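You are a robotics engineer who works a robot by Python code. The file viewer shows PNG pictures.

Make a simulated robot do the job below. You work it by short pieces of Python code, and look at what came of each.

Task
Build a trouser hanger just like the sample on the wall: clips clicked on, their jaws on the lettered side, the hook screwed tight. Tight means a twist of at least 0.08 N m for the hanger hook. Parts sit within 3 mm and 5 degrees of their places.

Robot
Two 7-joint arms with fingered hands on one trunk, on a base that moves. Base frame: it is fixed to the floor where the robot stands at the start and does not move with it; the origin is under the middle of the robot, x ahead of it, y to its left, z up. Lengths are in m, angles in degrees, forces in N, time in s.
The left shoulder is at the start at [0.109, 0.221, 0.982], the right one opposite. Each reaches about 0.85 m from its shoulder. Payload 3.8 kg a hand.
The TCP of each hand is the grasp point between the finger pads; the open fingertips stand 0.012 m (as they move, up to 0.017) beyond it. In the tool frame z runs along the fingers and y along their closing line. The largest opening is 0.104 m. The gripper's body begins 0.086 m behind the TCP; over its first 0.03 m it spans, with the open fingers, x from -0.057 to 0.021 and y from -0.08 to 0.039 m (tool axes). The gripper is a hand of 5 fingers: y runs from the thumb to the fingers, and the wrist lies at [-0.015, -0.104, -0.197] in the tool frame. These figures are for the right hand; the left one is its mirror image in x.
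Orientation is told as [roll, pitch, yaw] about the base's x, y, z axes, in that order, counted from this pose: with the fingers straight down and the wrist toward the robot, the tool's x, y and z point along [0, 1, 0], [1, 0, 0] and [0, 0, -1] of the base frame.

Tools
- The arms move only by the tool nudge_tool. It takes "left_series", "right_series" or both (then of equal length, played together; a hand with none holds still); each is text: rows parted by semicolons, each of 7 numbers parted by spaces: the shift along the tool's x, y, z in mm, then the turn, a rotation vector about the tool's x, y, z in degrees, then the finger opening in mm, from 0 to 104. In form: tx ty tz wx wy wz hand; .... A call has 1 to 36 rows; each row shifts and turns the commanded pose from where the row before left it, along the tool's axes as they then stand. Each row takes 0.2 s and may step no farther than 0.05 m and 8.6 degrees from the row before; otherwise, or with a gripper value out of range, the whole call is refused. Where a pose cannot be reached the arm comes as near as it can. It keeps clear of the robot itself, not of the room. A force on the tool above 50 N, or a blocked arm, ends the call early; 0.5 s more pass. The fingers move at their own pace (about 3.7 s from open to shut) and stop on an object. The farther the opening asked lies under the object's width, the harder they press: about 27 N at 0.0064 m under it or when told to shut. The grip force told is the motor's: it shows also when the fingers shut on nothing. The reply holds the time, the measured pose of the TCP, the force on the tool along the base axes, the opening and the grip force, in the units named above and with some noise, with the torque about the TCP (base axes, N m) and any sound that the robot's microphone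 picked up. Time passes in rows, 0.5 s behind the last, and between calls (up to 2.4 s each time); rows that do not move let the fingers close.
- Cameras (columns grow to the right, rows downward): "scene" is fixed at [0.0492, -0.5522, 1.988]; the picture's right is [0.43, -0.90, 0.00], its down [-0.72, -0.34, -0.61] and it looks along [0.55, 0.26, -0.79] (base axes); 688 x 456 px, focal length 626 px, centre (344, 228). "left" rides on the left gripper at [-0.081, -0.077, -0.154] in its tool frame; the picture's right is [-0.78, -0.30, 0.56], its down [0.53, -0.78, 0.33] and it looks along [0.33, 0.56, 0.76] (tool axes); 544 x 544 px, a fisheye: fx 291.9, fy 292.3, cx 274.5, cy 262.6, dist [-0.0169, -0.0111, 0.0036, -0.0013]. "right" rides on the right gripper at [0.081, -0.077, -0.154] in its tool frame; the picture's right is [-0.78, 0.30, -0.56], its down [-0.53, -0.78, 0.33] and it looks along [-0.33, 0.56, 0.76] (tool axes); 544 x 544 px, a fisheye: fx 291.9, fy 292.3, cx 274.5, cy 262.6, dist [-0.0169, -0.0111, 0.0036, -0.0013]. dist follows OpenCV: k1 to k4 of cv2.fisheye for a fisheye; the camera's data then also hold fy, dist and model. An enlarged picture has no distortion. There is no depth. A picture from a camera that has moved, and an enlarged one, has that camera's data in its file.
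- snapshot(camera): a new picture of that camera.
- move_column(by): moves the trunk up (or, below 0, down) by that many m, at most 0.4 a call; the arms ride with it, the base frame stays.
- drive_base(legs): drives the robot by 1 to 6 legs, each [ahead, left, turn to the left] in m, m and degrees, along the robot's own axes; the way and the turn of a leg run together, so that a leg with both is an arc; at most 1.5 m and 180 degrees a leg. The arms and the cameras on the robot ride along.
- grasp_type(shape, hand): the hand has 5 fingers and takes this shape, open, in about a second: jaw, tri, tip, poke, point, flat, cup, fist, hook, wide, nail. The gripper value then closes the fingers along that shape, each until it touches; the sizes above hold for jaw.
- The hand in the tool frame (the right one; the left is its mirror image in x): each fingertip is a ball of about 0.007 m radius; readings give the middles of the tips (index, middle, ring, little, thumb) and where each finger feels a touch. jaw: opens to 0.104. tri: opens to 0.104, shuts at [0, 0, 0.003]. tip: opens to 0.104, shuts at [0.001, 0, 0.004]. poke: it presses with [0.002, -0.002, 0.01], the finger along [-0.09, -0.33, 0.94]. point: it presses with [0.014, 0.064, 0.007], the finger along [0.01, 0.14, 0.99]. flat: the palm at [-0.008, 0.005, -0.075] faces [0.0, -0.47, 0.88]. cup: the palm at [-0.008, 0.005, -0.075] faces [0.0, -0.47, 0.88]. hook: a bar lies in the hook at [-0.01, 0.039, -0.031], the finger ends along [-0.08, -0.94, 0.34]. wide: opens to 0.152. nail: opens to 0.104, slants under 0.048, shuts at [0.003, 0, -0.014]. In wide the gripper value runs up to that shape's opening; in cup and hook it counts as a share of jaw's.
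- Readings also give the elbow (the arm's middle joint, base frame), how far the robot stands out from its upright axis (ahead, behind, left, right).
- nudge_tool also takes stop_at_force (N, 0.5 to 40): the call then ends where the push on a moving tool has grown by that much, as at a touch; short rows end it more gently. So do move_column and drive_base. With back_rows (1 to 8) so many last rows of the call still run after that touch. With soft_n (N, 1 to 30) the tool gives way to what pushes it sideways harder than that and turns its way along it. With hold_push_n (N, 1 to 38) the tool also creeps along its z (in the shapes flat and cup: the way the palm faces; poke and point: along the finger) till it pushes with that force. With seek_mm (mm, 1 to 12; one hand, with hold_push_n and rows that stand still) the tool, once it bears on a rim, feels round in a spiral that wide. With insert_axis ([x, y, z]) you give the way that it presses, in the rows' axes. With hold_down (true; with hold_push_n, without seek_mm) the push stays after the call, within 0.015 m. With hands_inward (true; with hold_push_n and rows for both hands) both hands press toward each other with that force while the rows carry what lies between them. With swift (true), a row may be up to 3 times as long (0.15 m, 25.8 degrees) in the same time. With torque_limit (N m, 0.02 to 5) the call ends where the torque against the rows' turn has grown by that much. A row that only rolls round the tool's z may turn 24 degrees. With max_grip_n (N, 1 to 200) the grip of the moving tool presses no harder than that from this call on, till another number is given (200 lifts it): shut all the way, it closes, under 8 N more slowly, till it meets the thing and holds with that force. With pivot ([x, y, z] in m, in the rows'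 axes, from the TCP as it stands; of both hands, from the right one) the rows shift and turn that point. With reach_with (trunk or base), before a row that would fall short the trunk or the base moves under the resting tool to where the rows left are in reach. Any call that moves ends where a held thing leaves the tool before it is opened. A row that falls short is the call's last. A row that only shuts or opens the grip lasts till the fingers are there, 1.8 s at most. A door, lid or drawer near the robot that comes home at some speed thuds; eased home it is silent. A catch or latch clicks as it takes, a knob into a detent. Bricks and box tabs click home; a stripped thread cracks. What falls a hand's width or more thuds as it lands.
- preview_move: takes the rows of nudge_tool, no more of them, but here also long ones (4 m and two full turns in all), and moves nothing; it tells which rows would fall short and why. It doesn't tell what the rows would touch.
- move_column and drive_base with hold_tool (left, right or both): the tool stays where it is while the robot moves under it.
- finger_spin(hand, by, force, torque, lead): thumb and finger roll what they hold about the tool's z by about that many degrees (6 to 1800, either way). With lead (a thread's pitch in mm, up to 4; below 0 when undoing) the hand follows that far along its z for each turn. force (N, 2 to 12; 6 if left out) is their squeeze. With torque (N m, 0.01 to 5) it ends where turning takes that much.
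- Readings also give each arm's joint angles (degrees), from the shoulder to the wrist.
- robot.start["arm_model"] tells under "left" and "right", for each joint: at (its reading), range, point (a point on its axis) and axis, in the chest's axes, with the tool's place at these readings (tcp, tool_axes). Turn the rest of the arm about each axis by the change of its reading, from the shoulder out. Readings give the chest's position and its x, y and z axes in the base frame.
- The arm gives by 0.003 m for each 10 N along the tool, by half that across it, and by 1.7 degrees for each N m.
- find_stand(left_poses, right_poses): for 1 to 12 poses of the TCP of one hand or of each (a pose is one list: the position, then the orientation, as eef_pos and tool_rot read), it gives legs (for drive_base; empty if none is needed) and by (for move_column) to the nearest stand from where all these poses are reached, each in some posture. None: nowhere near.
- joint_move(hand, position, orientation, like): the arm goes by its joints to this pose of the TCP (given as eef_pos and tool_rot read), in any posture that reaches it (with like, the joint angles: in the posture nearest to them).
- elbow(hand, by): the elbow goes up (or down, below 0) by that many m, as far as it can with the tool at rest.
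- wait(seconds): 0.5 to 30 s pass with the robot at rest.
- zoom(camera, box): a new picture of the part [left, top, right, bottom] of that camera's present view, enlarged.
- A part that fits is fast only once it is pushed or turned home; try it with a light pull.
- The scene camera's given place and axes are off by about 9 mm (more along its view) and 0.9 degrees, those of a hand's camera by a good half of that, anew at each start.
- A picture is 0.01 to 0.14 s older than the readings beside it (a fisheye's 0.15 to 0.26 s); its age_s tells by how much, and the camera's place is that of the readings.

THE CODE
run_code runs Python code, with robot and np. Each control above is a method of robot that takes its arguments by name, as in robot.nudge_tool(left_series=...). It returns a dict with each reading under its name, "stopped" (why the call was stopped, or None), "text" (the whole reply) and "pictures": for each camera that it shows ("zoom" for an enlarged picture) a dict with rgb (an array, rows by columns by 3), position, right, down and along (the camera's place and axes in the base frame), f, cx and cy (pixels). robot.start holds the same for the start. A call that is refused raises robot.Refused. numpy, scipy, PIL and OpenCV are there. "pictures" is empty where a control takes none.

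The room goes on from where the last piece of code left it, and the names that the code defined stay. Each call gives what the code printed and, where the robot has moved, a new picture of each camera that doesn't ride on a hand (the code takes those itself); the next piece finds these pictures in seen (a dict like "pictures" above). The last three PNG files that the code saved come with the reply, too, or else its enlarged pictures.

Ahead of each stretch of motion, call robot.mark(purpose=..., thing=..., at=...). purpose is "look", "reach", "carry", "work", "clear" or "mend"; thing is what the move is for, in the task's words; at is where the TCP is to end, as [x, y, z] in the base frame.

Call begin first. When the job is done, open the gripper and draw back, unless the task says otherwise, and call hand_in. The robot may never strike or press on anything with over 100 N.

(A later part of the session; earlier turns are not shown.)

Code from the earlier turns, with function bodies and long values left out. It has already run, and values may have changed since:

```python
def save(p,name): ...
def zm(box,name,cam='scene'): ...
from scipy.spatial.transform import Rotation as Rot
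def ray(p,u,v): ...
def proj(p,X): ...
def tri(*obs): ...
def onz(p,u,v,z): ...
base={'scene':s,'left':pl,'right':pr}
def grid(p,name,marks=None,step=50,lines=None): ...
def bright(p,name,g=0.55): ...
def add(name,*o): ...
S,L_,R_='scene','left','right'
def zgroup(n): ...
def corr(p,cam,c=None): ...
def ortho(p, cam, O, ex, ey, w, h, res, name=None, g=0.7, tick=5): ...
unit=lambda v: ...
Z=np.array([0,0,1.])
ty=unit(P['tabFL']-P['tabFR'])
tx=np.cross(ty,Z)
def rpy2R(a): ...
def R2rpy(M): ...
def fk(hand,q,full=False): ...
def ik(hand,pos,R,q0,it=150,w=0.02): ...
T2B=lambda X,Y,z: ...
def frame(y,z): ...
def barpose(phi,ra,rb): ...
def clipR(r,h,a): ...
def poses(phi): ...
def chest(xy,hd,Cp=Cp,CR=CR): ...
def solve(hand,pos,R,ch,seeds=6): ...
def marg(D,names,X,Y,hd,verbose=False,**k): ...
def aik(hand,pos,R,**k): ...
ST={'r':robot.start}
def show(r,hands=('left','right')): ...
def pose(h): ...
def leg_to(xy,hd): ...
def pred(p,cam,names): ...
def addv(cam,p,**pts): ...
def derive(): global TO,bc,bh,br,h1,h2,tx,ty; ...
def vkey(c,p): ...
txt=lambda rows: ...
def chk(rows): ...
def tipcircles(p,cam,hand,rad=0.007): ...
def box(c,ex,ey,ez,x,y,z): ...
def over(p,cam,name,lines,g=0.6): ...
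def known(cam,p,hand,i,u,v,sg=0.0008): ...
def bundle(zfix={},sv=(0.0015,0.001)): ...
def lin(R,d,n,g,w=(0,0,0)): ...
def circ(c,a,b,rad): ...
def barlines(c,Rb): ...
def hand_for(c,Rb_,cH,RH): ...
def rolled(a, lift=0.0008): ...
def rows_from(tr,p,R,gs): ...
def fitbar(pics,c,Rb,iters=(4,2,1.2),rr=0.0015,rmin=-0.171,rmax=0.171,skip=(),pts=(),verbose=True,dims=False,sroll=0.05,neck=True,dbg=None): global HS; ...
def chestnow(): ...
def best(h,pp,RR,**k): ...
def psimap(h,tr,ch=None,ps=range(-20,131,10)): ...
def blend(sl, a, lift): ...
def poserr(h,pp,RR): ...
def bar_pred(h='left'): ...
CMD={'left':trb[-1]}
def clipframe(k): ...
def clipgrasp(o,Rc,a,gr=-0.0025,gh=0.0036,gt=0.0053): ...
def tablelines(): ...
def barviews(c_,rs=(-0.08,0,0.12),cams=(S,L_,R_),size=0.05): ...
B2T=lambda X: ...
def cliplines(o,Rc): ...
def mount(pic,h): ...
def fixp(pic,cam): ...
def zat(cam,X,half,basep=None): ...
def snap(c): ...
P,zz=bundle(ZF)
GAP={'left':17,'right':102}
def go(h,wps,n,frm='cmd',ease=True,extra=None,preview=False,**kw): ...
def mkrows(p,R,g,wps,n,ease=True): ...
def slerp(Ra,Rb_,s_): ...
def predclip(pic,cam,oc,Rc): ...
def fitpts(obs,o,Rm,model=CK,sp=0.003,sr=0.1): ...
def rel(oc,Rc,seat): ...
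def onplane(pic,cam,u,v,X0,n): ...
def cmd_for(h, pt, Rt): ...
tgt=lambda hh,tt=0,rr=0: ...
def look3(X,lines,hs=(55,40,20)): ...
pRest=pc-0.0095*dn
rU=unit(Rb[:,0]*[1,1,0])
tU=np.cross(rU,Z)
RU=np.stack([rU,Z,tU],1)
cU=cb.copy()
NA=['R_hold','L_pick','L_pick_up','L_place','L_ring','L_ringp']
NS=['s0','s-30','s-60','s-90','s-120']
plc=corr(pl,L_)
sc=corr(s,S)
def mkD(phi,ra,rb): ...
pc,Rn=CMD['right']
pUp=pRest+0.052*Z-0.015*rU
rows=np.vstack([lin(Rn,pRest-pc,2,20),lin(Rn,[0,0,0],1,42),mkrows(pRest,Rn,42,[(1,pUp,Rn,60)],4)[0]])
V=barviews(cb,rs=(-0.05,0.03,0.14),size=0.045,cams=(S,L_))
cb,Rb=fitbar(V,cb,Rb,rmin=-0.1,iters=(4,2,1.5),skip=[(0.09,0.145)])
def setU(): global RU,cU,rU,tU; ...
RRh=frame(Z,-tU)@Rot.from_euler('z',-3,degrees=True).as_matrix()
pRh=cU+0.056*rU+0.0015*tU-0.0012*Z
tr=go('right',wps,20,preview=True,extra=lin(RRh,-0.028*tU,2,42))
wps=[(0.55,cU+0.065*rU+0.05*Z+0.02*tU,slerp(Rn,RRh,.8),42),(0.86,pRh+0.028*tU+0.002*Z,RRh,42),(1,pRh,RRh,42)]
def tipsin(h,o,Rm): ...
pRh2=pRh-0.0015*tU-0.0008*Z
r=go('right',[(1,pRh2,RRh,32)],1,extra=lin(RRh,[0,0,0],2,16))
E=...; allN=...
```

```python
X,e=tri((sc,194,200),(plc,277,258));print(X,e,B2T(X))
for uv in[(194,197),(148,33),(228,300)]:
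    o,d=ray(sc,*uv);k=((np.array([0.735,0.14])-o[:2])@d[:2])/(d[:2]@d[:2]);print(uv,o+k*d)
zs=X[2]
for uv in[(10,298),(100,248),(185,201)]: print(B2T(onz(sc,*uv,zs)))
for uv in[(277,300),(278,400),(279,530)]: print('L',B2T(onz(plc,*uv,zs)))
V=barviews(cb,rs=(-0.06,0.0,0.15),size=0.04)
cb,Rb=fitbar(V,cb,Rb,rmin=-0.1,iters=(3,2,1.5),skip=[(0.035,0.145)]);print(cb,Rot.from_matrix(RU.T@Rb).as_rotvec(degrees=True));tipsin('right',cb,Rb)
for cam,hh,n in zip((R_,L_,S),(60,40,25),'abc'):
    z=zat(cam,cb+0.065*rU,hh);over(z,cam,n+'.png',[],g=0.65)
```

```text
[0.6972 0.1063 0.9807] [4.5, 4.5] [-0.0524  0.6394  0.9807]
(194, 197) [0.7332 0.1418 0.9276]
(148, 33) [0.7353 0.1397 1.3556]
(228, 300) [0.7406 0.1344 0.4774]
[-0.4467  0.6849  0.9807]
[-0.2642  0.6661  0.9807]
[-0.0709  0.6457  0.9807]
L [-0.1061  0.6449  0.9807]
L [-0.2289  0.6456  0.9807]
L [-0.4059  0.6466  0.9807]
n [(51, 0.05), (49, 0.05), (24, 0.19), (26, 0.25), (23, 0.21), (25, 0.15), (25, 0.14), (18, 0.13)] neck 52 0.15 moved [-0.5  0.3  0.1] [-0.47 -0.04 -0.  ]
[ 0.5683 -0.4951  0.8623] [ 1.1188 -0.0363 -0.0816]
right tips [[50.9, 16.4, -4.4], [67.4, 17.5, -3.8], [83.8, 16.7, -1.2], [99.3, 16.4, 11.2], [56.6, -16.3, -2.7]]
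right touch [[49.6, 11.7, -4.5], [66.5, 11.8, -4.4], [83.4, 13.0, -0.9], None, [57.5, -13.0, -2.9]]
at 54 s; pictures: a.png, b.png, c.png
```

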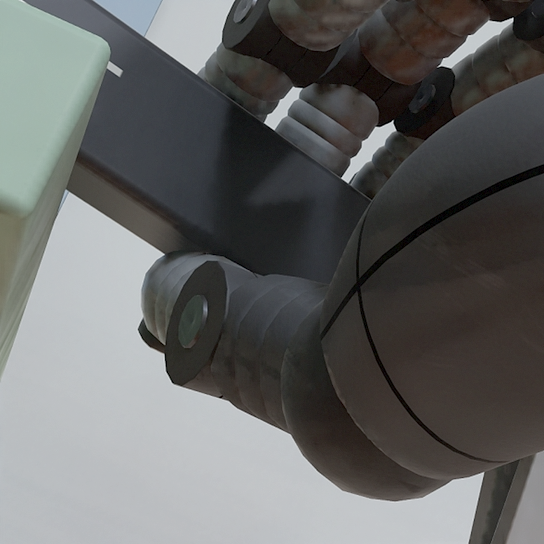

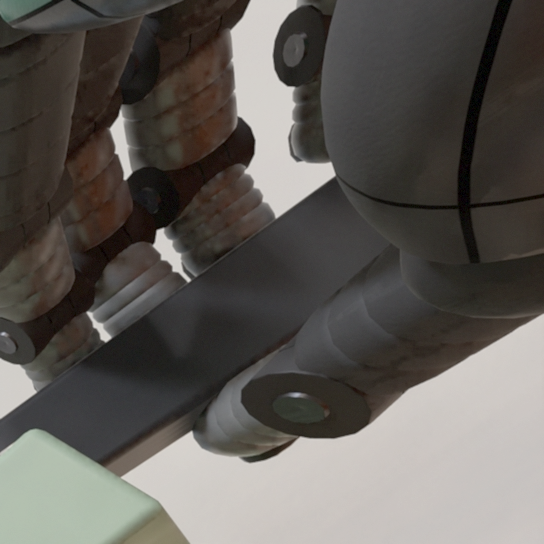

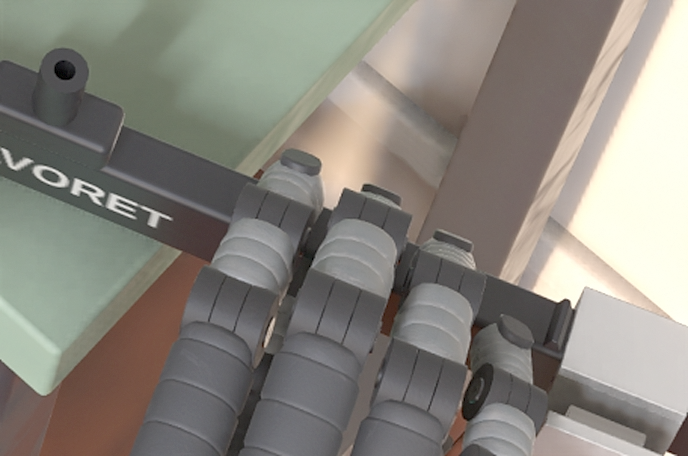

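```python
for st_ in[(-0.49,0.17,-27),(-0.50,0.17,-28),(-0.49,0.19,-27),(-0.47,0.17,-22)]:
    print(st_,dict(zip(allN,marg(E,allN,*st_).round(0).astype(int).tolist())))
STAND2=(T2B(-0.49,0.18,0),-27.0)
def predrive(pt,Rt,stand):
    x,y,h=ST['r']['robot x, y, heading'];Rz=Rot.from_euler('z',h-stand[1],degrees=True).as_matrix()
    return np.array([x,y,0])+Rz@(pt-stand[0]),Rz@Rt
o1,Rc1=clipframe('c1');pk,Rk=clipgrasp(o1,Rc1,55)
pre=pk+0.075*Z-0.02*Rk[:,2];pd,Rd=predrive(pre,Rk,STAND2);print(B2T(pd),R2rpy(Rd),best('left',pd,Rd))
pL,RLh=CMD['left']
wpsL=[(0.12,pL+0.03*tU,RLh,50),(0.36,pL+0.035*tU+0.075*Z+0.05*ty,slerp(RLh,Rd,0.22),60),(1,pd,Rd,60)]
GAP['left']=42
tr=go('left',wpsL,24,preview=True);print(len(tr))
print([B2T(a+b@[-0.086,-0.085,-0.165]).round(2).tolist() for a,b in tr[::2]])
print([(RU.T@(a+b@[0,-0.035,0.003]-cb)*1000).round(0).tolist() for a,b in tr[:16]])
_=psimap('left',tr[::3])
```

```text
(-0.49, 0.17, -27) {'R_hold': 26, 'L_hold': 30, 'L_pick': 26, 'L_pick_up': 25, 'L_place': 6, 'L_ring': 35, 'L_ringp': 37, 'L_hook': -50, 'L_hook25': 25, 's30': -4, 's0': 10, 's-30': 27, 's-60': 34, 's-90': 36, 's-120': 32, 's-150': 18, 'L_place_up': 9}
(-0.5, 0.17, -28) {'R_hold': 29, 'L_hold': 31, 'L_pick': 24, 'L_pick_up': 21, 'L_place': 7, 'L_ring': 36, 'L_ringp': 38, 'L_hook': -50, 'L_hook25': 20, 's30': -4, 's0': 11, 's-30': 27, 's-60': 36, 's-90': 37, 's-120': 33, 's-150': 18, 'L_place_up': 10}
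(-0.49, 0.19, -27) {'R_hold': 27, 'L_hold': 29, 'L_pick': 24, 'L_pick_up': 21, 'L_place': 9, 'L_ring': 31, 'L_ringp': 33, 'L_hook': -50, 'L_hook25': 17, 's30': -9, 's0': 11, 's-30': 23, 's-60': 31, 's-90': 33, 's-120': 28, 's-150': 11, 'L_place_up': 12}
(-0.47, 0.17, -22) {'R_hold': 20, 'L_hold': 29, 'L_pick': 27, 'L_pick_up': 25, 'L_place': 8, 'L_ring': 33, 'L_ringp': 30, 'L_hook': -50, 'L_hook25': 21, 's30': -11, 's0': 9, 's-30': 20, 's-60': 28, 's-90': 31, 's-120': 25, 's-150': 10, 'L_place_up': 11}
[0.2015 0.4132 0.9542] [55.     -0.     -0.7907] (5, array([113., -17.,  39.,  17., -99., -82.,   1.]), array([ 0.47, -0.19,  1.01]))
max step 30.4 mm 6.1 deg
every row is in reach
left fingertips at the last pose, as now bent (base frame): [[0.879, -0.192, 0.948], [0.879, -0.183, 0.961], [0.878, -0.177, 0.977], [0.875, -0.178, 0.996], [0.844, -0.189, 0.954]]
24
[[-0.15, 0.0, 0.77], [-0.17, -0.0, 0.77], [-0.17, -0.0, 0.78], [-0.18, 0.01, 0.82], [-0.18, 0.02, 0.88], [-0.17, 0.04, 0.9], [-0.14, 0.06, 0.92], [-0.09, 0.09, 0.94], [-0.03, 0.12, 0.96], [0.04, 0.15, 0.97], [0.11, 0.18, 0.98], [0.16, 0.2, 0.98]]
[[-126.0, -37.0, 11.0], [-126.0, -37.0, 20.0], [-126.0, -37.0, 29.0], [-126.0, -37.0, 33.0], [-128.0, -33.0, 33.0], [-135.0, -20.0, 34.0], [-147.0, 0.0, 34.0], [-160.0, 22.0, 33.0], [-174.0, 37.0, 33.0], [-185.0, 42.0, 30.0], [-196.0, 46.0, 24.0], [-207.0, 50.0, 13.0], [-218.0, 55.0, -2.0], [-229.0, 59.0, -20.0], [-239.0, 63.0, -42.0], [-249.0, 67.0, -66.0]]
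      -20  -10    0   10   20   30   40   50   60   70   80   90  100  110  120  130
   0  -98  -75  -50  -24    0   24   29   33   29   21   13    6    0   -8  -14  -20
   1 -101  -78  -53  -28   -3   21   29   33   27   19   12    4   -2  -10  -16  -22
   2 -109  -85  -60  -33   -6   19   25   25   25   18   10    2   -4  -11  -18  -23
   3 -125 -100  -73  -44  -15   12   16   16   16   11    3   -4  -10  -16  -21  -24
   4 -108  -87  -61  -34   -6   10   17   17   10    2   -3   -9  -14  -17  -19  -18
   5  -49  -32  -13   -5    2   10   14    8    2   -2   -7   -9  -11  -10   -8   -5
   6  -21  -13   -6    1    8   14    8    4    0   -1   -3   -3   -1    0    3    8
   7   -5    0    4    9   14   14   12    9    8    7    7    8   10   12   15   18
at 54 s; pictures: scene
```

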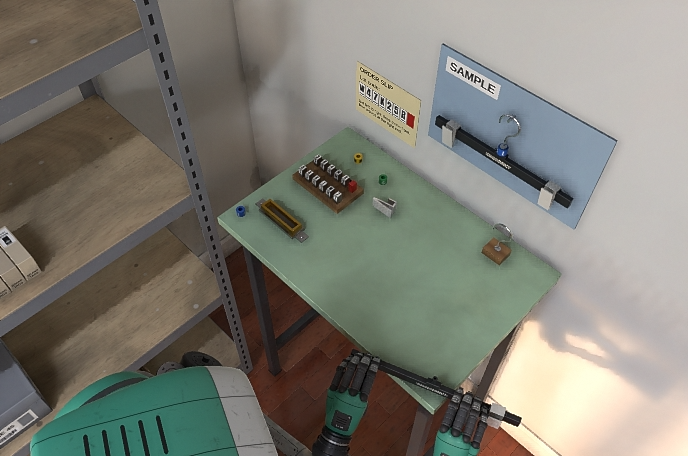

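```python
pre=pk+0.058*Z-0.015*Rk[:,2]-0.01*tx;pd,Rd=predrive(pre,Rk,STAND2)
robot.mark(purpose='clear',thing='hanger bar',at=(pL+0.03*tU).round(4).tolist())
r=show(robot.nudge_tool(left_series='0 0 0 0 0 0 42',right_series='0 0 0 0 0 0 13'));GAP.update(left=42,right=13)
assert r['left_finger_gap']>0.037 and r['right_finger_gap']>0.016 and r['right_gripper_force']>12
robot.mark(purpose='reach',thing='second clip',at=pk.round(4).tolist())
wpsL=[(0.12,pL+0.03*tU,RLh,50),(0.36,pL+0.035*tU+0.075*Z+0.05*ty,slerp(RLh,Rd,0.22),60),(1,pd,Rd,90)]
r=go('left',wpsL,24);print(B2T(np.array(r['left_elbow'])))
r=show(robot.grasp_type(shape='tri',hand='left'));GAP['left']=102
snap(R_);over(base[R_],R_,'a.png',barlines(cb,Rb),g=0.8)
```

```text
stopped: None clock 55.0 {'left_mean force': [0.04, 0.13, 0.07], 'right_mean force': [-0.06, -0.32, 0.07], 'right_touch': [[0.0055, 0.0135, 0.0036], [-0.0115, 0.0104, 0.0025], [-0.0271, 0.0106, 0.001], None, [0.0006, -0.0122, 0.0029]], "left joints allow a turn about the tool's z of": [250.0, -80.0], "right joints allow a turn about the tool's z of": [210.0, -110.0]}
left [0.5603, -0.3718, 0.8612] [87.2, -86.5, -84.7] F [0.7, 0.4, 0.2] M [-0.03, 0.01, 0.02] gap 0.0417 g 0.1 q [59.1, 17.7, -81.9, 106.6, -87.4, -98.0, 74.4]
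right [0.5698, -0.5524, 0.8618] [-93.5, -87.0, 94.6] F [0.7, -0.2, -0.7] M [0.02, -0.01, -0.01] gap 0.0176 g 20.1 q [91.3, 62.9, -107.5, 112.7, -86.1, -72.0, 145.1]
max step 29.7 mm 6.1 deg
stopped: None clock 60.4 {'right_touch': [[0.0065, 0.0132, 0.004], [-0.0107, 0.0118, 0.0033], [-0.0264, 0.01, 0.0], None, [-0.0004, -0.0121, 0.003]], "left joints allow a turn about the tool's z of": [30.0, -20.0]}
left [0.8497, -0.1859, 0.9334] [54.6, 0.2, -0.5] F [0.5, -0.4, 0.2] M [0.02, -0.01, 0.05] gap 0.09 g 0.0 q [101.0, -2.3, -26.5, 36.1, -34.6, -96.6, 0.7]
err mm [-0.7 -0.1 -0.9] deg [-0.4   0.2   0.29]
[-0.1606  0.3263  0.96  ]
stopped: None clock 61.3 {'right_touch': [[0.0053, 0.013, 0.0044], [-0.0108, 0.012, 0.0028], [-0.0269, 0.0096, 0.0001], None, [0.0, -0.0117, 0.0029]]}
left [0.8511, -0.1848, 0.9353] [54.7, 0.1, -0.6] F [-1.0, 0.4, 0.8] M [0.01, -0.03, -0.03] gap 0.0983 g 0.1 q [100.8, -2.2, -26.6, 36.5, -34.6, -96.6, 0.7]
right [0.5699, -0.5525, 0.8617] [-94.2, -87.0, 95.3] F [-1.3, -0.6, 1.1] M [0.02, 0.01, 0.0] gap 0.0177 g 21.5 q [91.2, 62.7, -107.6, 112.4, -86.1, -72.2, 145.2]
at 61 s; pictures: scene, a.png
```

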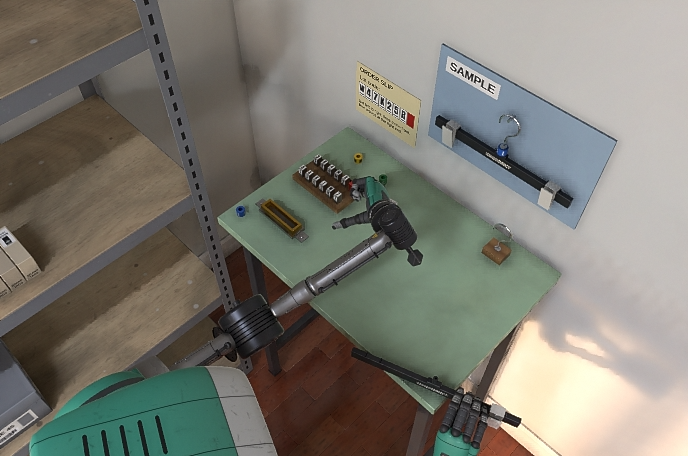

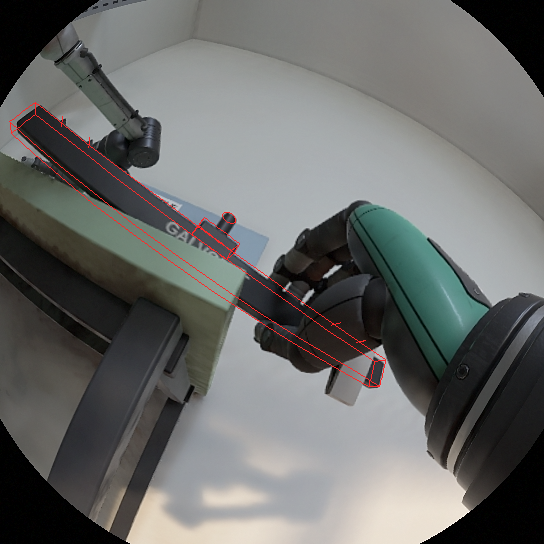

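```python
leg=leg_to(*STAND2);print(leg);pr_before=pose('right')
r=show(robot.drive_base(legs=[leg],hold_tool='right'));print(r['robot x, y, heading'],STAND2,r['stands out']);poserr('right',*pr_before);poserr('left',pre,Rk)
CMD['left']=pose('left');CMD['right']=pose('right')
snap(L_);save(base[L_],'a.png');A16=zat('left',o1-0.012*Rc1[:,1],60);over(A16,L_,'b.png',cliplines(o1,Rc1)+tipcircles(A16,L_,'left'),g=0.9);pred(A16,L_,P)
V=barviews(cb,rs=(-0.14,-0.06,0.0,0.15),size=0.04,cams=(S,R_))
cb,Rb=fitbar(V,cb,Rb,iters=(6,3,1.5),skip=[(0.035,0.145)]);print(cb,Rot.from_matrix(RU.T@Rb).as_rotvec(degrees=True));tipsin('right',cb,Rb)
z=zat(S,cb,62);over(z,S,'c.png',barlines(cb,Rb))
```

```text
[0.0676, 0.0532, -6.9]
stopped: None clock 63.5 {'right_touch': [[0.0064, 0.0128, 0.0043], [-0.0116, 0.0111, 0.0038], [-0.0271, 0.0101, -0.0011], None, [0.0, -0.0123, 0.0031]]}
left [0.9304, -0.26, 0.9333] [54.7, 0.2, -7.5] F [-0.6, 0.5, 0.4] M [0.01, 0.02, -0.03] gap 0.103 g 0.0 q [100.8, -2.2, -26.6, 36.3, -34.6, -96.6, 0.8]
right [0.5702, -0.5518, 0.861] [-86.8, -87.1, 87.7] F [0.6, -0.2, 0.9] M [0.02, -0.01, -0.05] gap 0.0182 g 22.3 q [91.9, 67.5, -111.5, 119.9, -92.4, -71.7, 147.7]
[0.1319, -0.1764, -26.8] (array([ 0.1305, -0.179 ,  0.    ]), -27.0) [0.832, 0.365, 0.343, 0.552]
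err mm [ 0.3  0.7 -0.7] deg [ 0.09  0.38 -0.21]
err mm [ 0.8  0.6 -1. ] deg [-0.27  0.24  0.19]
c1_front_t [224. 289.]; c1_jtip_b [292. 397.]; c1_jtip_t [176. 428.]; c1_jtop_b [404. 311.]; c1_jtop_t [264. 355.]; c1_lip_t [159. 269.]; c1_rear_t [180. 203.]; green [ 76. 172.]; 
n [(58, 0.03), (59, 0.04), (44, 0.05), (24, 0.06), (49, 0.05), (31, 0.05), (22, 0.11), (19, 0.11)] neck 28 0.06 moved [-0.6  1.  -2.3] [ 0.04 -1.44 -2.01]
[ 0.5706 -0.4945  0.8634] [ 1.1591 -1.4569 -2.1073]
right tips [[51.5, 15.6, -4.9], [66.7, 16.7, -3.7], [84.0, 17.5, -0.7], [99.0, 17.7, 10.7], [57.5, -18.1, -2.7]]
right touch [[49.8, 11.8, -4.4], [67.9, 11.7, -4.3], [83.5, 12.2, 0.2], None, [58.4, -12.6, -2.8]]
at 64 s; pictures: scene, a.png, b.png, c.png
```

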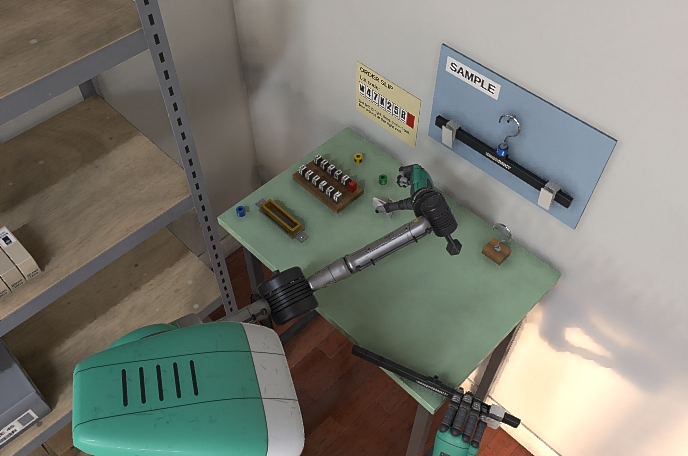

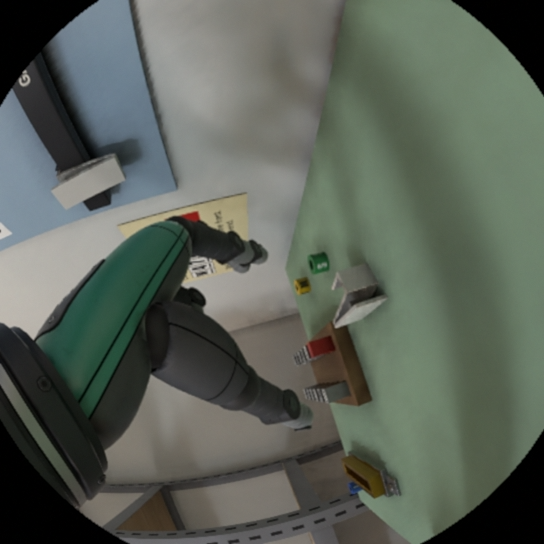

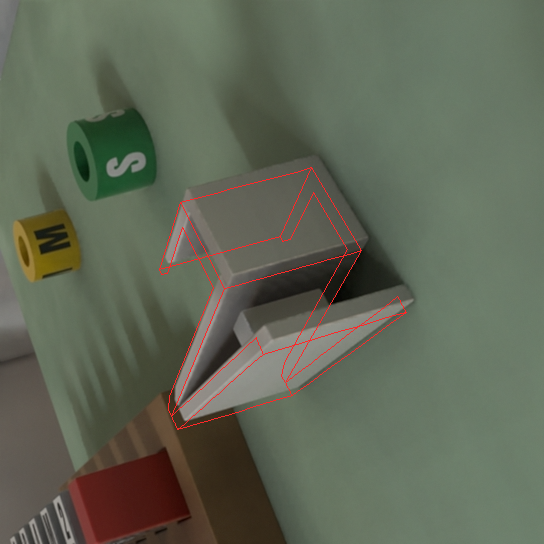

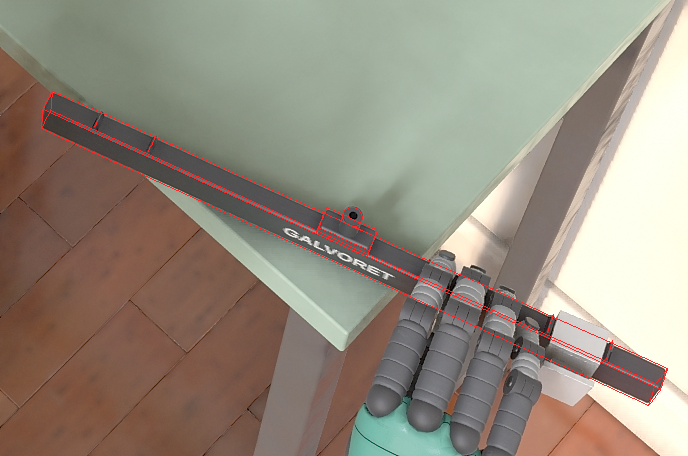

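```python
off=-0.0022*Rc1[:,2]-0.0008*Z
pk,Rk=clipgrasp(o1+off,Rc1,55,gr=-0.003,gh=0.0032)
r=go('left',[(0.65,pk+0.028*Z-0.003*Rk[:,2],Rk,42),(1,pk,Rk,42)],12)
tipsin('left',o1+off,Rc1);print(r['left_fingertips'])
snap(L_);A17=zat('left',o1-0.004*Rc1[:,1],70);over(A17,L_,'a.png',cliplines(o1+off,Rc1)+tipcircles(A17,L_,'left'),g=0.8)
z=zat(S,o1,20);over(z,S,'b.png',cliplines(o1,Rc1)+tipcircles(z,S,'left'),g=0.8)
```

```text
max step 7.6 mm 0.1 deg
stopped: None clock 66.3 {'right_touch': [[0.0058, 0.0118, 0.0043], [-0.0111, 0.0126, 0.0035], [-0.0267, 0.0093, -0.0004], None, [-0.0004, -0.0122, 0.0018]], "left joints allow a turn about the tool's z of": [30.0, -20.0]}
left [0.9418, -0.2526, 0.8681] [54.9, -0.3, -7.5] F [-1.1, 0.0, 0.2] M [0.0, 0.04, -0.02] gap 0.0419 g 0.1 q [95.0, 0.4, -31.1, 36.8, -31.3, -93.0, 6.6]
err mm [-1.1 -0.9  0.7] deg [-0.14 -0.28  0.19]
left tips [[2.6, 8.6, -20.9], [-10.1, -1.4, -20.9], [-57.7, 37.8, 14.9], [-70.6, 36.3, 15.8], [-4.2, 5.2, 36.3]]
[[-0.0078, 0.0281, 0.0036], [0.0083, 0.0282, 0.0044], [0.0249, -0.0075, -0.055], [0.0363, -0.0083, -0.0612], [0.0, -0.029, 0.0024]]
at 66 s; pictures: scene, a.png, b.png
```

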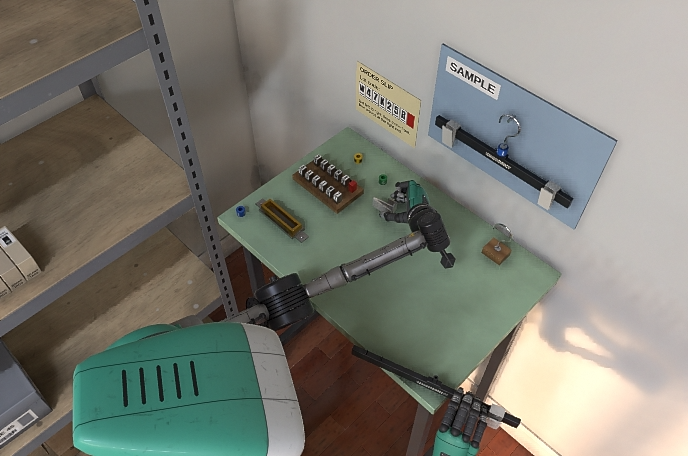

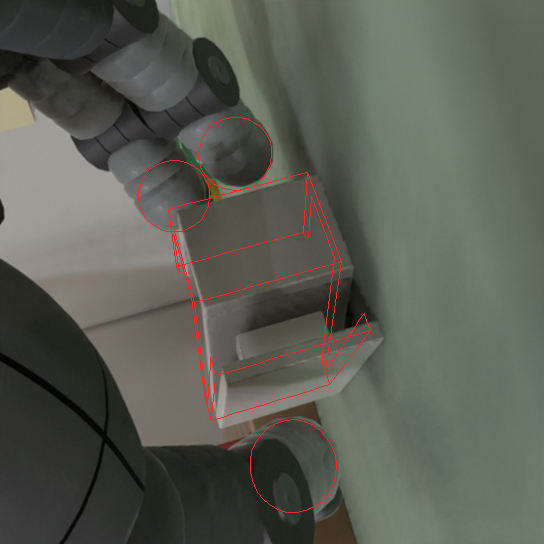

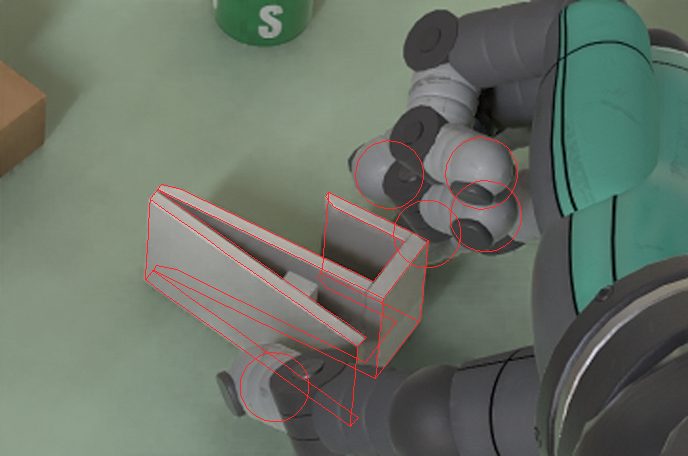

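```python
pk2=pk-0.0032*Z-0.0008*Rc1[:,1]-0.0008*Rc1[:,2]
r=go('left',[(1,pk2,Rk,36)],2,extra=lin(Rk,[0,0,0],2,21))
o1e=o1+off-0.0017*Z+0.0007*Rc1[:,2]
tipsin('left',o1e,Rc1);p,R=pose('left');oH,RcH=R.T@(o1e-p),R.T@Rc1
snap(L_);A17=zat('left',o1-0.004*Rc1[:,1],60);over(A17,L_,'a.png',[],g=0.8);predclip(A17,L_,o1e,Rc1)
S7=zat(S,o1,20);over(S7,S,'b.png',[],g=0.9);predclip(S7,S,o1,Rc1)
```

```text
max step 1.7 mm 0.0 deg
stopped: None clock 68.4 {'left_mean force': [0.72, -0.2, 1.91], 'left_touch': [[-0.0093, 0.0175, 0.0041], [0.0082, 0.0157, 0.0033], None, None, [-0.0007, -0.0146, 0.0017]], 'right_mean force': [0.67, 0.05, 1.76], 'right_touch': [[0.0058, 0.0132, 0.0042], [-0.0114, 0.012, 0.0029], [-0.0267, 0.0095, 0.0005], None, [0.0002, -0.0126, 0.0023]], "left joints allow a turn about the tool's z of": [30.0, -20.0]}
left [0.9433, -0.2515, 0.8673] [54.8, -0.4, -7.5] F [-0.1, -0.2, 2.2] M [-0.02, -0.07, 0.02] gap 0.0241 g 12.5 q [94.9, 0.5, -31.0, 36.5, -31.3, -92.6, 6.8]
err mm [-0.5 -0.5  3.1] deg [-0.25 -0.37  0.19]
left tips [[2.1, 7.6, -14.8], [-12.3, -1.7, -14.8], [-63.2, 42.9, 11.7], [-75.4, 39.3, 12.5], [-5.5, 5.2, 23.7]]
left touch [[3.2, 7.8, -12.4], [-11.5, -1.7, -10.4], None, None, [-5.0, 4.9, 19.8]]
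{'front_t': [191.0, 317.0], 'rear_t': [159.0, 205.0], 'lip_t': [168.0, 273.0], 'jtip_t': [208.0, 457.0], 'jtip_b': [350.0, 414.0], 'jtop_t': [217.0, 405.0], 'jtop_b': [402.0, 351.0], 'lip_b': [320.0, 232.0], 'ftip_t': [201.0, 431.0], 'in_r': [165.0, 233.0], 'in_f': [187.0, 311.0], 'rear_b': [326.0, 161.0], 'front_b': [367.0, 268.0]}
{'front_t': [384.0, 299.0], 'rear_t': [428.0, 241.0], 'lip_t': [329.0, 193.0], 'jtip_t': [150.0, 199.0], 'jtip_b': [146.0, 280.0], 'jtop_t': [358.0, 346.0], 'jtop_b': [350.0, 426.0], 'lip_b': [322.0, 274.0], 'ftip_t': [162.0, 185.0], 'in_r': [405.0, 241.0], 'in_f': [373.0, 282.0], 'rear_b': [420.0, 321.0], 'front_b': [376.0, 379.0]}
at 68 s; pictures: scene, a.png, b.png
```

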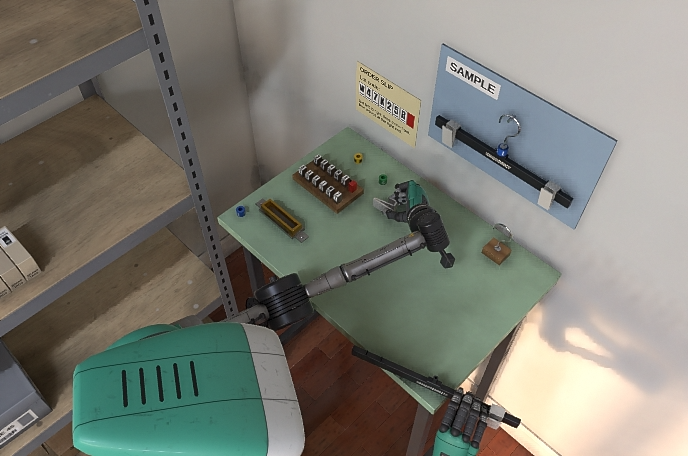

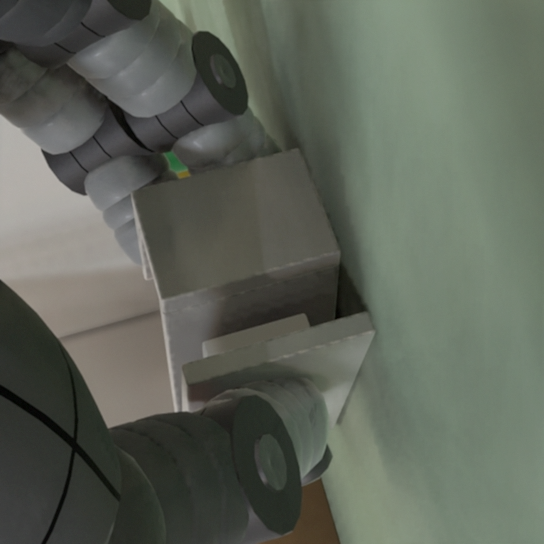

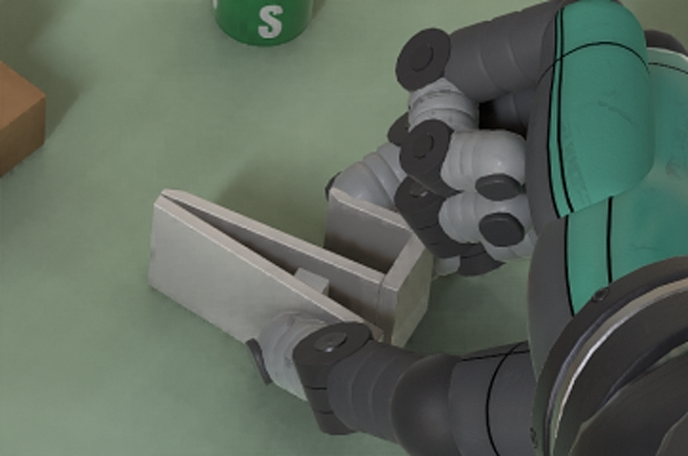

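```python
oc1,Rc1_=fitpts([(L_,A17,dict(front_t=(161,301),rear_t=(131,192),rear_b=(299,148),front_b=(339,252),jtop_t=(186,385),jtop_b=(376,329),lip_t=(141,267)))],o1e+0.004*Z,Rc1)
tipsin('left',oc1,Rc1_);p,R=pose('left');oH,RcH=R.T@(oc1-p),R.T@Rc1_
V=barviews(cb,rs=(-0.14,-0.06,0.0,0.15),size=0.04,cams=(S,R_))
cb,Rb=fitbar(V,cb,Rb,iters=(5,3,1.5),skip=[(0.035,0.145)]);setU();print(Rot.from_matrix(RU.T@Rb).as_rotvec(degrees=True),ST['r']['right_eef_pos'],ST['r']['chest position'])
p,R=pose('right');cH,RH=R.T@(cb-p),R.T@Rb
for ra,rb_ in((-0.09,0.025),(-0.094,0.0),(-0.095,-0.02)):
    cN,rN,tN=barpose(20,ra,rb_);RN=np.stack([rN,Z,tN],1)
    pp,Rp=hand_for(cN-0.125*rN,RN,oH,RcH);above=pp+0.062*Z+0.006*tN
    wps=[(0.2,pk2+0.06*Z+0.08*(pp-pk2),slerp(Rk,Rp,.1),18),(0.82,above+0.025*Z-0.05*(pp-pk2),slerp(Rk,Rp,.9),18),(1,above,Rp,18)]
    print(rb_,best('left',pp,Rp));tr=go('left',wps,22,preview=True,extra=lin(Rp,pp-above-0.012*Z,4,18))
```

```text
res mm [0.1 0.1 0.1 0.1 0.2 0.3 0.1] moved [ 0.2  2.  -1.8] [-2.7  0.6 -1.1]
left tips [[5.9, 6.3, -12.7], [-8.3, -3.2, -13.3], [-60.3, 39.1, 14.8], [-72.5, 35.2, 15.3], [-2.1, 2.0, 25.6]]
left touch [[7.0, 6.4, -10.2], [-7.6, -3.4, -8.9], None, None, [-1.5, 1.8, 21.7]]
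n [(55, 0.05), (60, 0.05), (47, 0.04), (24, 0.13), (52, 0.1), (36, 0.1), (25, 0.13), (18, 0.14)] neck 33 0.17 moved [0.3 0.  0.7] [0.05 0.15 0.47]
bar in table [0.03   0.0306 0.8634] phi 19.4 chord -0.0902763626674739 0.032407318203480535
[ 1.1899 -0.0172 -1.6529] [0.5699, -0.5519, 0.8611] [0.1948, -0.2098, 0.9954]
0.025 (0, array([  32.,  -13.,  -32.,  144.,  -23., -109.,   53.]), array([ 0.36, -0.14,  0.71]))
max step 42.3 mm 8.0 deg
left hand would fall short: row 27 (row 27: joint 4 at its end (1 is at the shoulder); short by 0.01 m and 0.0 degrees; the last pose is in reach with the trunk moved by 0.05 m; with reach_with the robot looks for a place from which the rows are in reach)
left fingertips at the last pose, as now bent (base frame): [[0.581, -0.383, 0.856], [0.581, -0.369, 0.847], [0.551, -0.317, 0.889], [0.551, -0.304, 0.886], [0.542, -0.375, 0.851]]
0.0 (3, array([  32.,  -16.,  -36.,  141.,  -27., -107.,   53.]), array([ 0.35, -0.15,  0.72]))
max step 43.7 mm 8.0 deg
every row is in reach
left fingertips at the last pose, as now bent (base frame): [[0.574, -0.405, 0.857], [0.574, -0.391, 0.847], [0.545, -0.339, 0.89], [0.545, -0.327, 0.887], [0.536, -0.398, 0.852]]
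-0.02 (6, array([  82.,   28.,  -62.,  138.,   26., -108.,  118.]), array([ 0.6 , -0.04,  0.86]))
max step 44.9 mm 8.0 deg
every row is in reach
left fingertips at the last pose, as now bent (base frame): [[0.569, -0.423, 0.857], [0.568, -0.409, 0.847], [0.539, -0.357, 0.89], [0.539, -0.344, 0.886], [0.53, -0.416, 0.852]]
at 68 s; pictures: scene, 268_zoom.png, 269_zoom.png, 270_zoom.png
```

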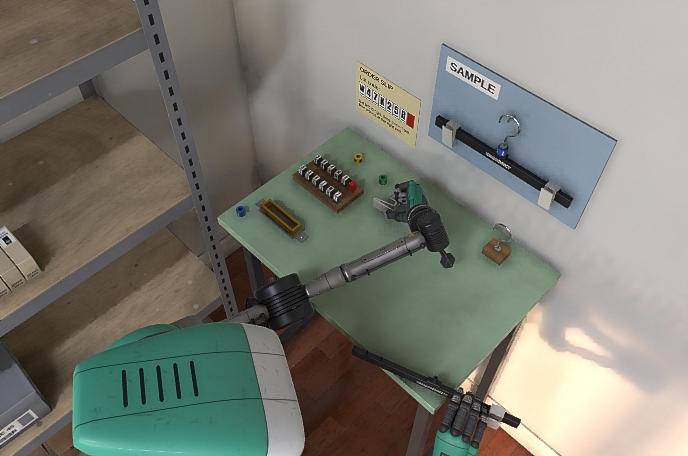

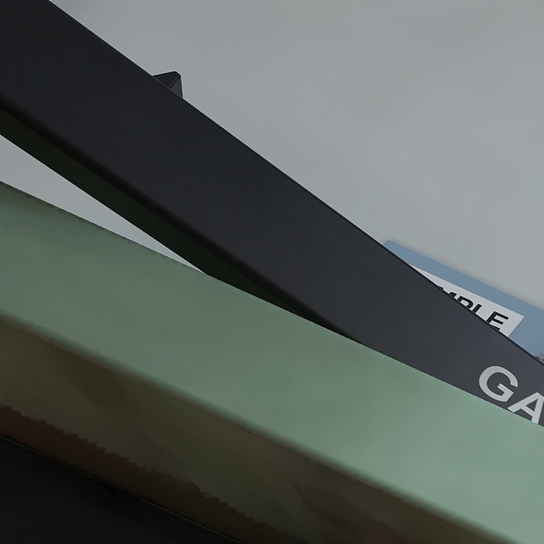

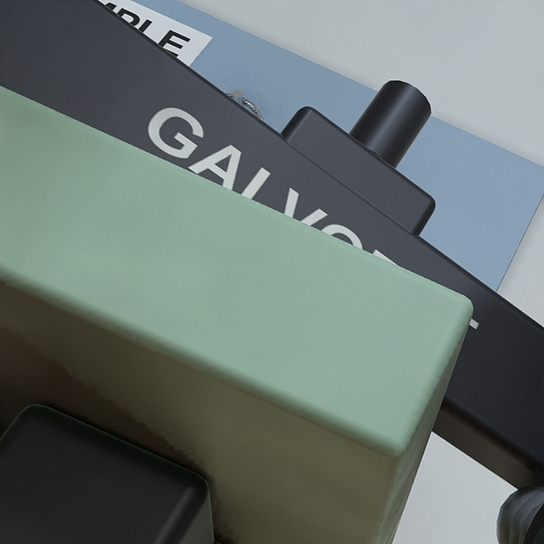

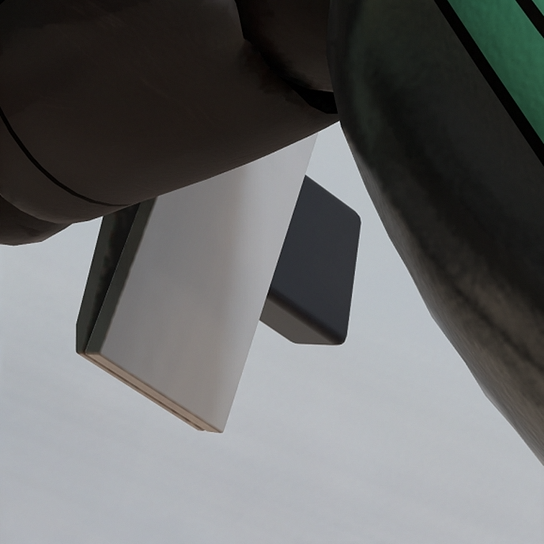

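```python
cN,rN,tN=barpose(20,-0.078,-0.02);RN=np.stack([rN,Z,tN],1);cN[2]=0.8622
pp,Rp=hand_for(cN-0.125*rN,RN,oH,RcH);above=pp+0.060*Z+0.006*tN
wps=[(0.2,pk2+0.06*Z+0.08*(pp-pk2),slerp(Rk,Rp,.1),18),(0.82,above+0.025*Z-0.05*(pp-pk2),slerp(Rk,Rp,.9),18),(1,above,Rp,18)]
rowsL,_=mkrows(*CMD['left'],18,wps,24)
pR,RR=hand_for(cN,RN@Rot.from_euler('z',0.4,degrees=True).as_matrix(),cH,RH);pR0,RR0=CMD['right']
rowsR,_=mkrows(pR0,RR0,13,[(0.5,(pR0+pR)/2+0.002*Z,slerp(RR0,RR,.4),13),(1,pR,RR,13)],8)
rowsR=np.vstack([lin(RR,[0,0,0],4,13),rowsR,lin(RR,[0,0,0],len(rowsL)-12,13)])
print(robot.preview_move(left_series=txt(np.vstack([rowsL,lin(Rp,pp-above-0.012*Z,4,18)])),right_series=txt(np.vstack([rowsR,lin(RR,[0,0,0],4,13)])))['text'])
robot.mark(purpose='carry',thing='second clip',at=pp.round(4).tolist())
r=show(robot.nudge_tool(left_series=txt(rowsL),right_series=txt(rowsR)));CMD['left']=(above,Rp);CMD['right']=(pR,RR);GAP['left']=18
poserr('left',above,Rp);poserr('right',pR,RR);print(B2T(np.array(r['left_elbow'])),r['chest position'])
cb,Rb=bar_pred('right')
V=barviews(cb,rs=(-0.14,-0.06,0.0,0.15),size=0.04)
cb,Rb=fitbar(V,cb,Rb,iters=(6,3,1.5),skip=[(0.035,0.145)]);setU();print(Rot.from_matrix(RU.T@Rb).as_rotvec(degrees=True))
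p,R=pose('left');oc,Rc=p+R@oH,R@RcH;rel(oc,Rc,-0.125)
W=look3(oc-0.025*Z,barlines(cb,Rb),hs=(55,80,22))
for w,c in zip(W,(R_,L_,S)): predclip(w,c,oc,Rc)
```

```text
every row is in reach
left fingertips at the last pose, as now bent (base frame): [[0.563, -0.421, 0.857], [0.562, -0.407, 0.847], [0.533, -0.355, 0.89], [0.533, -0.342, 0.886], [0.524, -0.413, 0.852]]
right fingertips at the last pose, as now bent (base frame): [[0.554, -0.59, 0.878], [0.554, -0.607, 0.879], [0.55, -0.624, 0.879], [0.54, -0.639, 0.879], [0.552, -0.599, 0.845]]
stopped: None clock 75.6 {'left_touch': [[-0.0091, 0.0162, 0.0037], [0.009, 0.0141, 0.0029], None, None, [-0.0011, -0.0141, 0.0024]], 'right_touch': [[0.0055, 0.0123, 0.0039], [-0.011, 0.0106, 0.0029], [-0.0276, 0.0097, -0.0013], None, [0.0001, -0.0125, 0.0028]], "left joints allow a turn about the tool's z of": [30.0, -40.0], "right joints allow a turn about the tool's z of": [50.0, -80.0]}
left [0.5351, -0.4111, 0.9259] [-36.4, -2.7, 0.0] F [-0.8, -0.6, -0.9] M [-0.02, 0.02, 0.02] gap 0.0242 g 18.8 q [130.0, 35.1, -86.0, 136.9, 59.8, -90.8, 141.0]
right [0.5504, -0.5982, 0.8612] [-74.4, -85.4, 75.8] F [0.1, -1.0, 0.5] M [0.01, 0.03, 0.0] gap 0.0185 g 21.6 q [93.2, 75.4, -111.5, 118.2, -98.1, -68.6, 157.0]
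err mm [-1.1  1.1  0.3] deg [-0.13 -0.19 -0.16]
err mm [-0.3 -0.9 -0.8] deg [ 0.4  -0.11 -0.22]
[-0.0951  0.499   1.0686] [0.195, -0.2099, 0.9956]
n [(27, 0.12), (58, 0.12), (44, 0.08), (24, 0.08), (12, 0.91), (42, 1.19), (20, 0.73), (15, 0.63), (50, 0.14), (39, 0.09), (37, 0.45), (18, 0.31)] neck 44 0.21 moved [-0.4 -0.2  0.9] [ 0.69  0.86 -0.34]
bar in table [ 0.0259 -0.0196  0.8616] phi 20.6 chord -0.07355500152098009 -0.020924850509997872
[ 0.8021 -0.0023 -0.328 ]
clip in bar [-1.9 60.2  3.9] [-0.6 -0.8  0.5]
{'front_t': [437.0, 251.0], 'rear_t': [437.0, 305.0], 'lip_t': [382.0, 328.0], 'jtip_t': [279.0, 293.0], 'jtip_b': [380.0, 370.0], 'jtop_t': [441.0, 202.0], 'jtop_b': [521.0, 273.0], 'lip_b': [459.0, 390.0], 'ftip_t': [284.0, 309.0], 'in_r': [428.0, 301.0], 'in_f': [427.0, 263.0], 'rear_b': [507.0, 363.0], 'front_b': [512.0, 316.0]}
{'front_t': [203.0, 250.0], 'rear_t': [181.0, 172.0], 'lip_t': [189.0, 227.0], 'jtip_t': [219.0, 364.0], 'jtip_b': [321.0, 333.0], 'jtop_t': [221.0, 311.0], 'jtop_b': [355.0, 272.0], 'lip_b': [297.0, 197.0], 'ftip_t': [214.0, 346.0], 'in_r': [185.0, 194.0], 'in_f': [201.0, 248.0], 'rear_b': [301.0, 141.0], 'front_b': [330.0, 215.0]}
{'front_t': [265.0, 191.0], 'rear_t': [305.0, 104.0], 'lip_t': [299.0, 163.0], 'jtip_t': [245.0, 333.0], 'jtip_b': [377.0, 390.0], 'jtop_t': [235.0, 252.0], 'jtop_b': [373.0, 311.0], 'lip_b': [432.0, 219.0], 'ftip_t': [255.0, 311.0], 'in_r': [298.0, 127.0], 'in_f': [270.0, 188.0], 'rear_b': [441.0, 161.0], 'front_b': [402.0, 249.0]}
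at 76 s; pictures: scene, a.png, b.png, c.png
```

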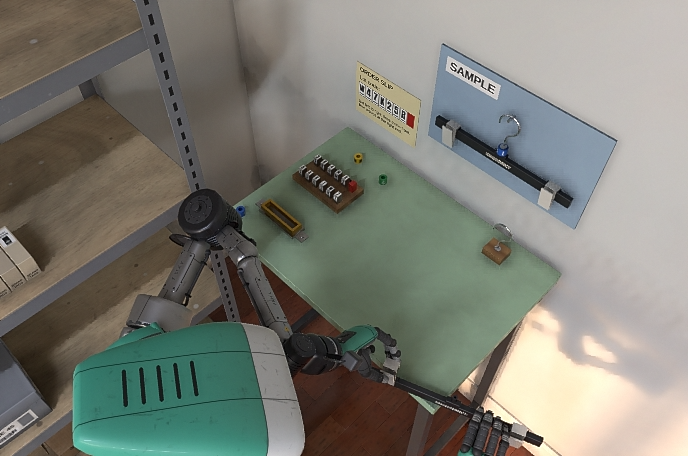

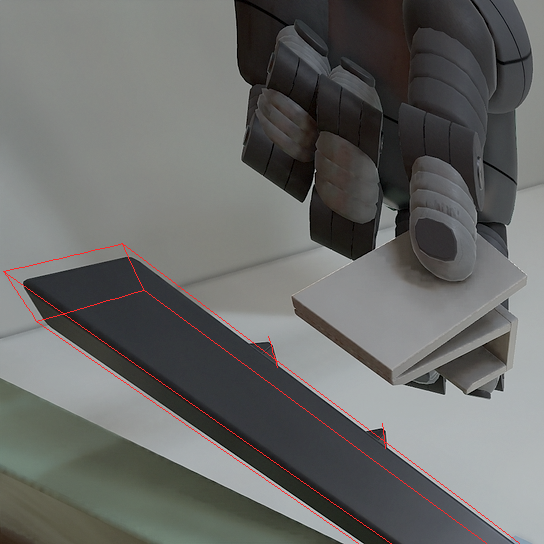

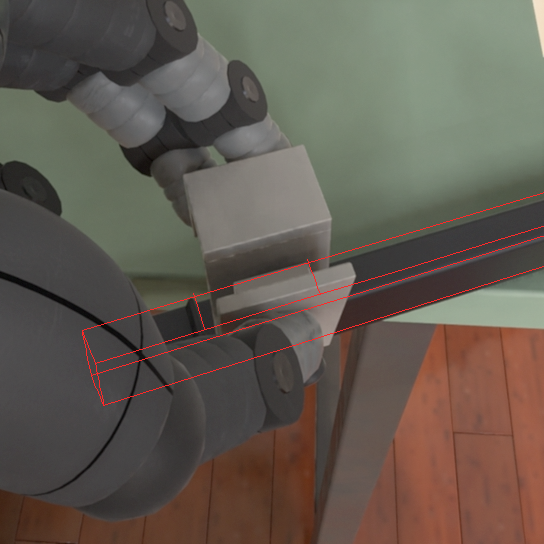

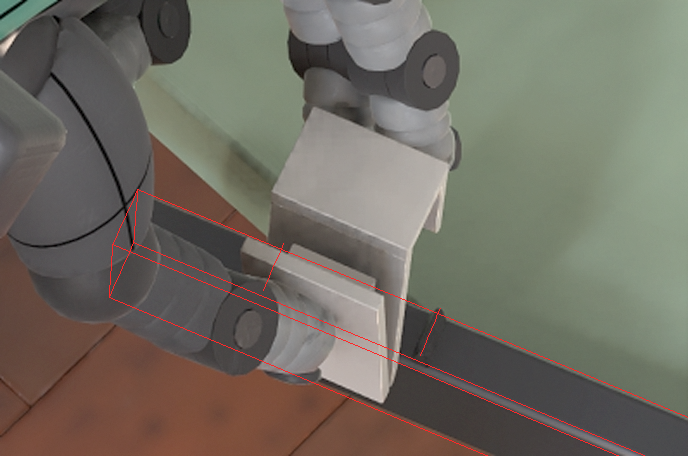

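```python
cb,Rb=fitbar([v for v in V if v[0]!=L_],cb,Rb,iters=(2,1.5),skip=[(0.035,0.145)]);setU();print(Rot.from_matrix(RU.T@Rb).as_rotvec(degrees=True))
ob=[(R_,W[0],dict(jtip_t=(291,296),jtip_b=(393,372),jtop_b=(527,275),lip_b=(465,394),rear_b=(515,366),front_b=(518,319))),
    (S,W[2],dict(front_t=(273,192),rear_t=(314,107),rear_b=(449,163),front_b=(409,251),jtop_t=(240,252),jtop_b=(378,310),lip_b=(440,226),jtip_b=(384,403)))]
oc1,Rc1_=fitpts(ob,oc,Rc,sp=0.01);rel(oc1,Rc1_,-0.125)
oc2,Rc2_=fitpts([(L_,W[1],dict(front_t=(204,254),rear_t=(183,175),rear_b=(303,145),front_b=(331,219),jtop_t=(220,313),jtop_b=(355,276)))],oc,Rc);rel(oc2,Rc2_,-0.125)
for pic,cam,u_,v_ in[(W[2],S,440,309),(W[0],R_,272,345),(W[0],R_,385,430)]: print((Rb.T@(onplane(pic,cam,u_,v_,cb+.016*Rb[:,1],Rb[:,1])-cb)*1000).round(1))
```

```text
n [(30, 0.06), (59, 0.06), (45, 0.05), (24, 0.09), (52, 0.14), (39, 0.08), (37, 0.46), (18, 0.32)] neck 34 0.23 moved [ 0.1  0.1 -0.1] [-0.28  0.01  0.03]
bar in table [ 0.026  -0.0196  0.8617] phi 20.7 chord -0.07380026882642467 -0.020959745554052382
[ 0.5222 -0.0014 -0.2979]
res mm [0.2 0.4 0.1 0.7 0.9 0.4 0.  0.1 0.3 0.1 0.4 0.2 0.4 0.7] moved [1.9 0.4 0.4] [-1.6 -0.9  1.3]
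clip in bar [-0.1 60.6  4.6] [-1.9 -1.7  1.7]
res mm [0.2 0.  0.  0.  0.1 0. ] moved [ 0.3 -0.5  0.7] [-0.7 -1.   0.7]
clip in bar [-1.6 59.7  5. ] [-1.  -1.8  1.1]
[-109.7   16.    -5.2]
[-139.    16.     4.3]
[-108.1   16.     4.7]
at 76 s; pictures: none, as the robot has not moved
```

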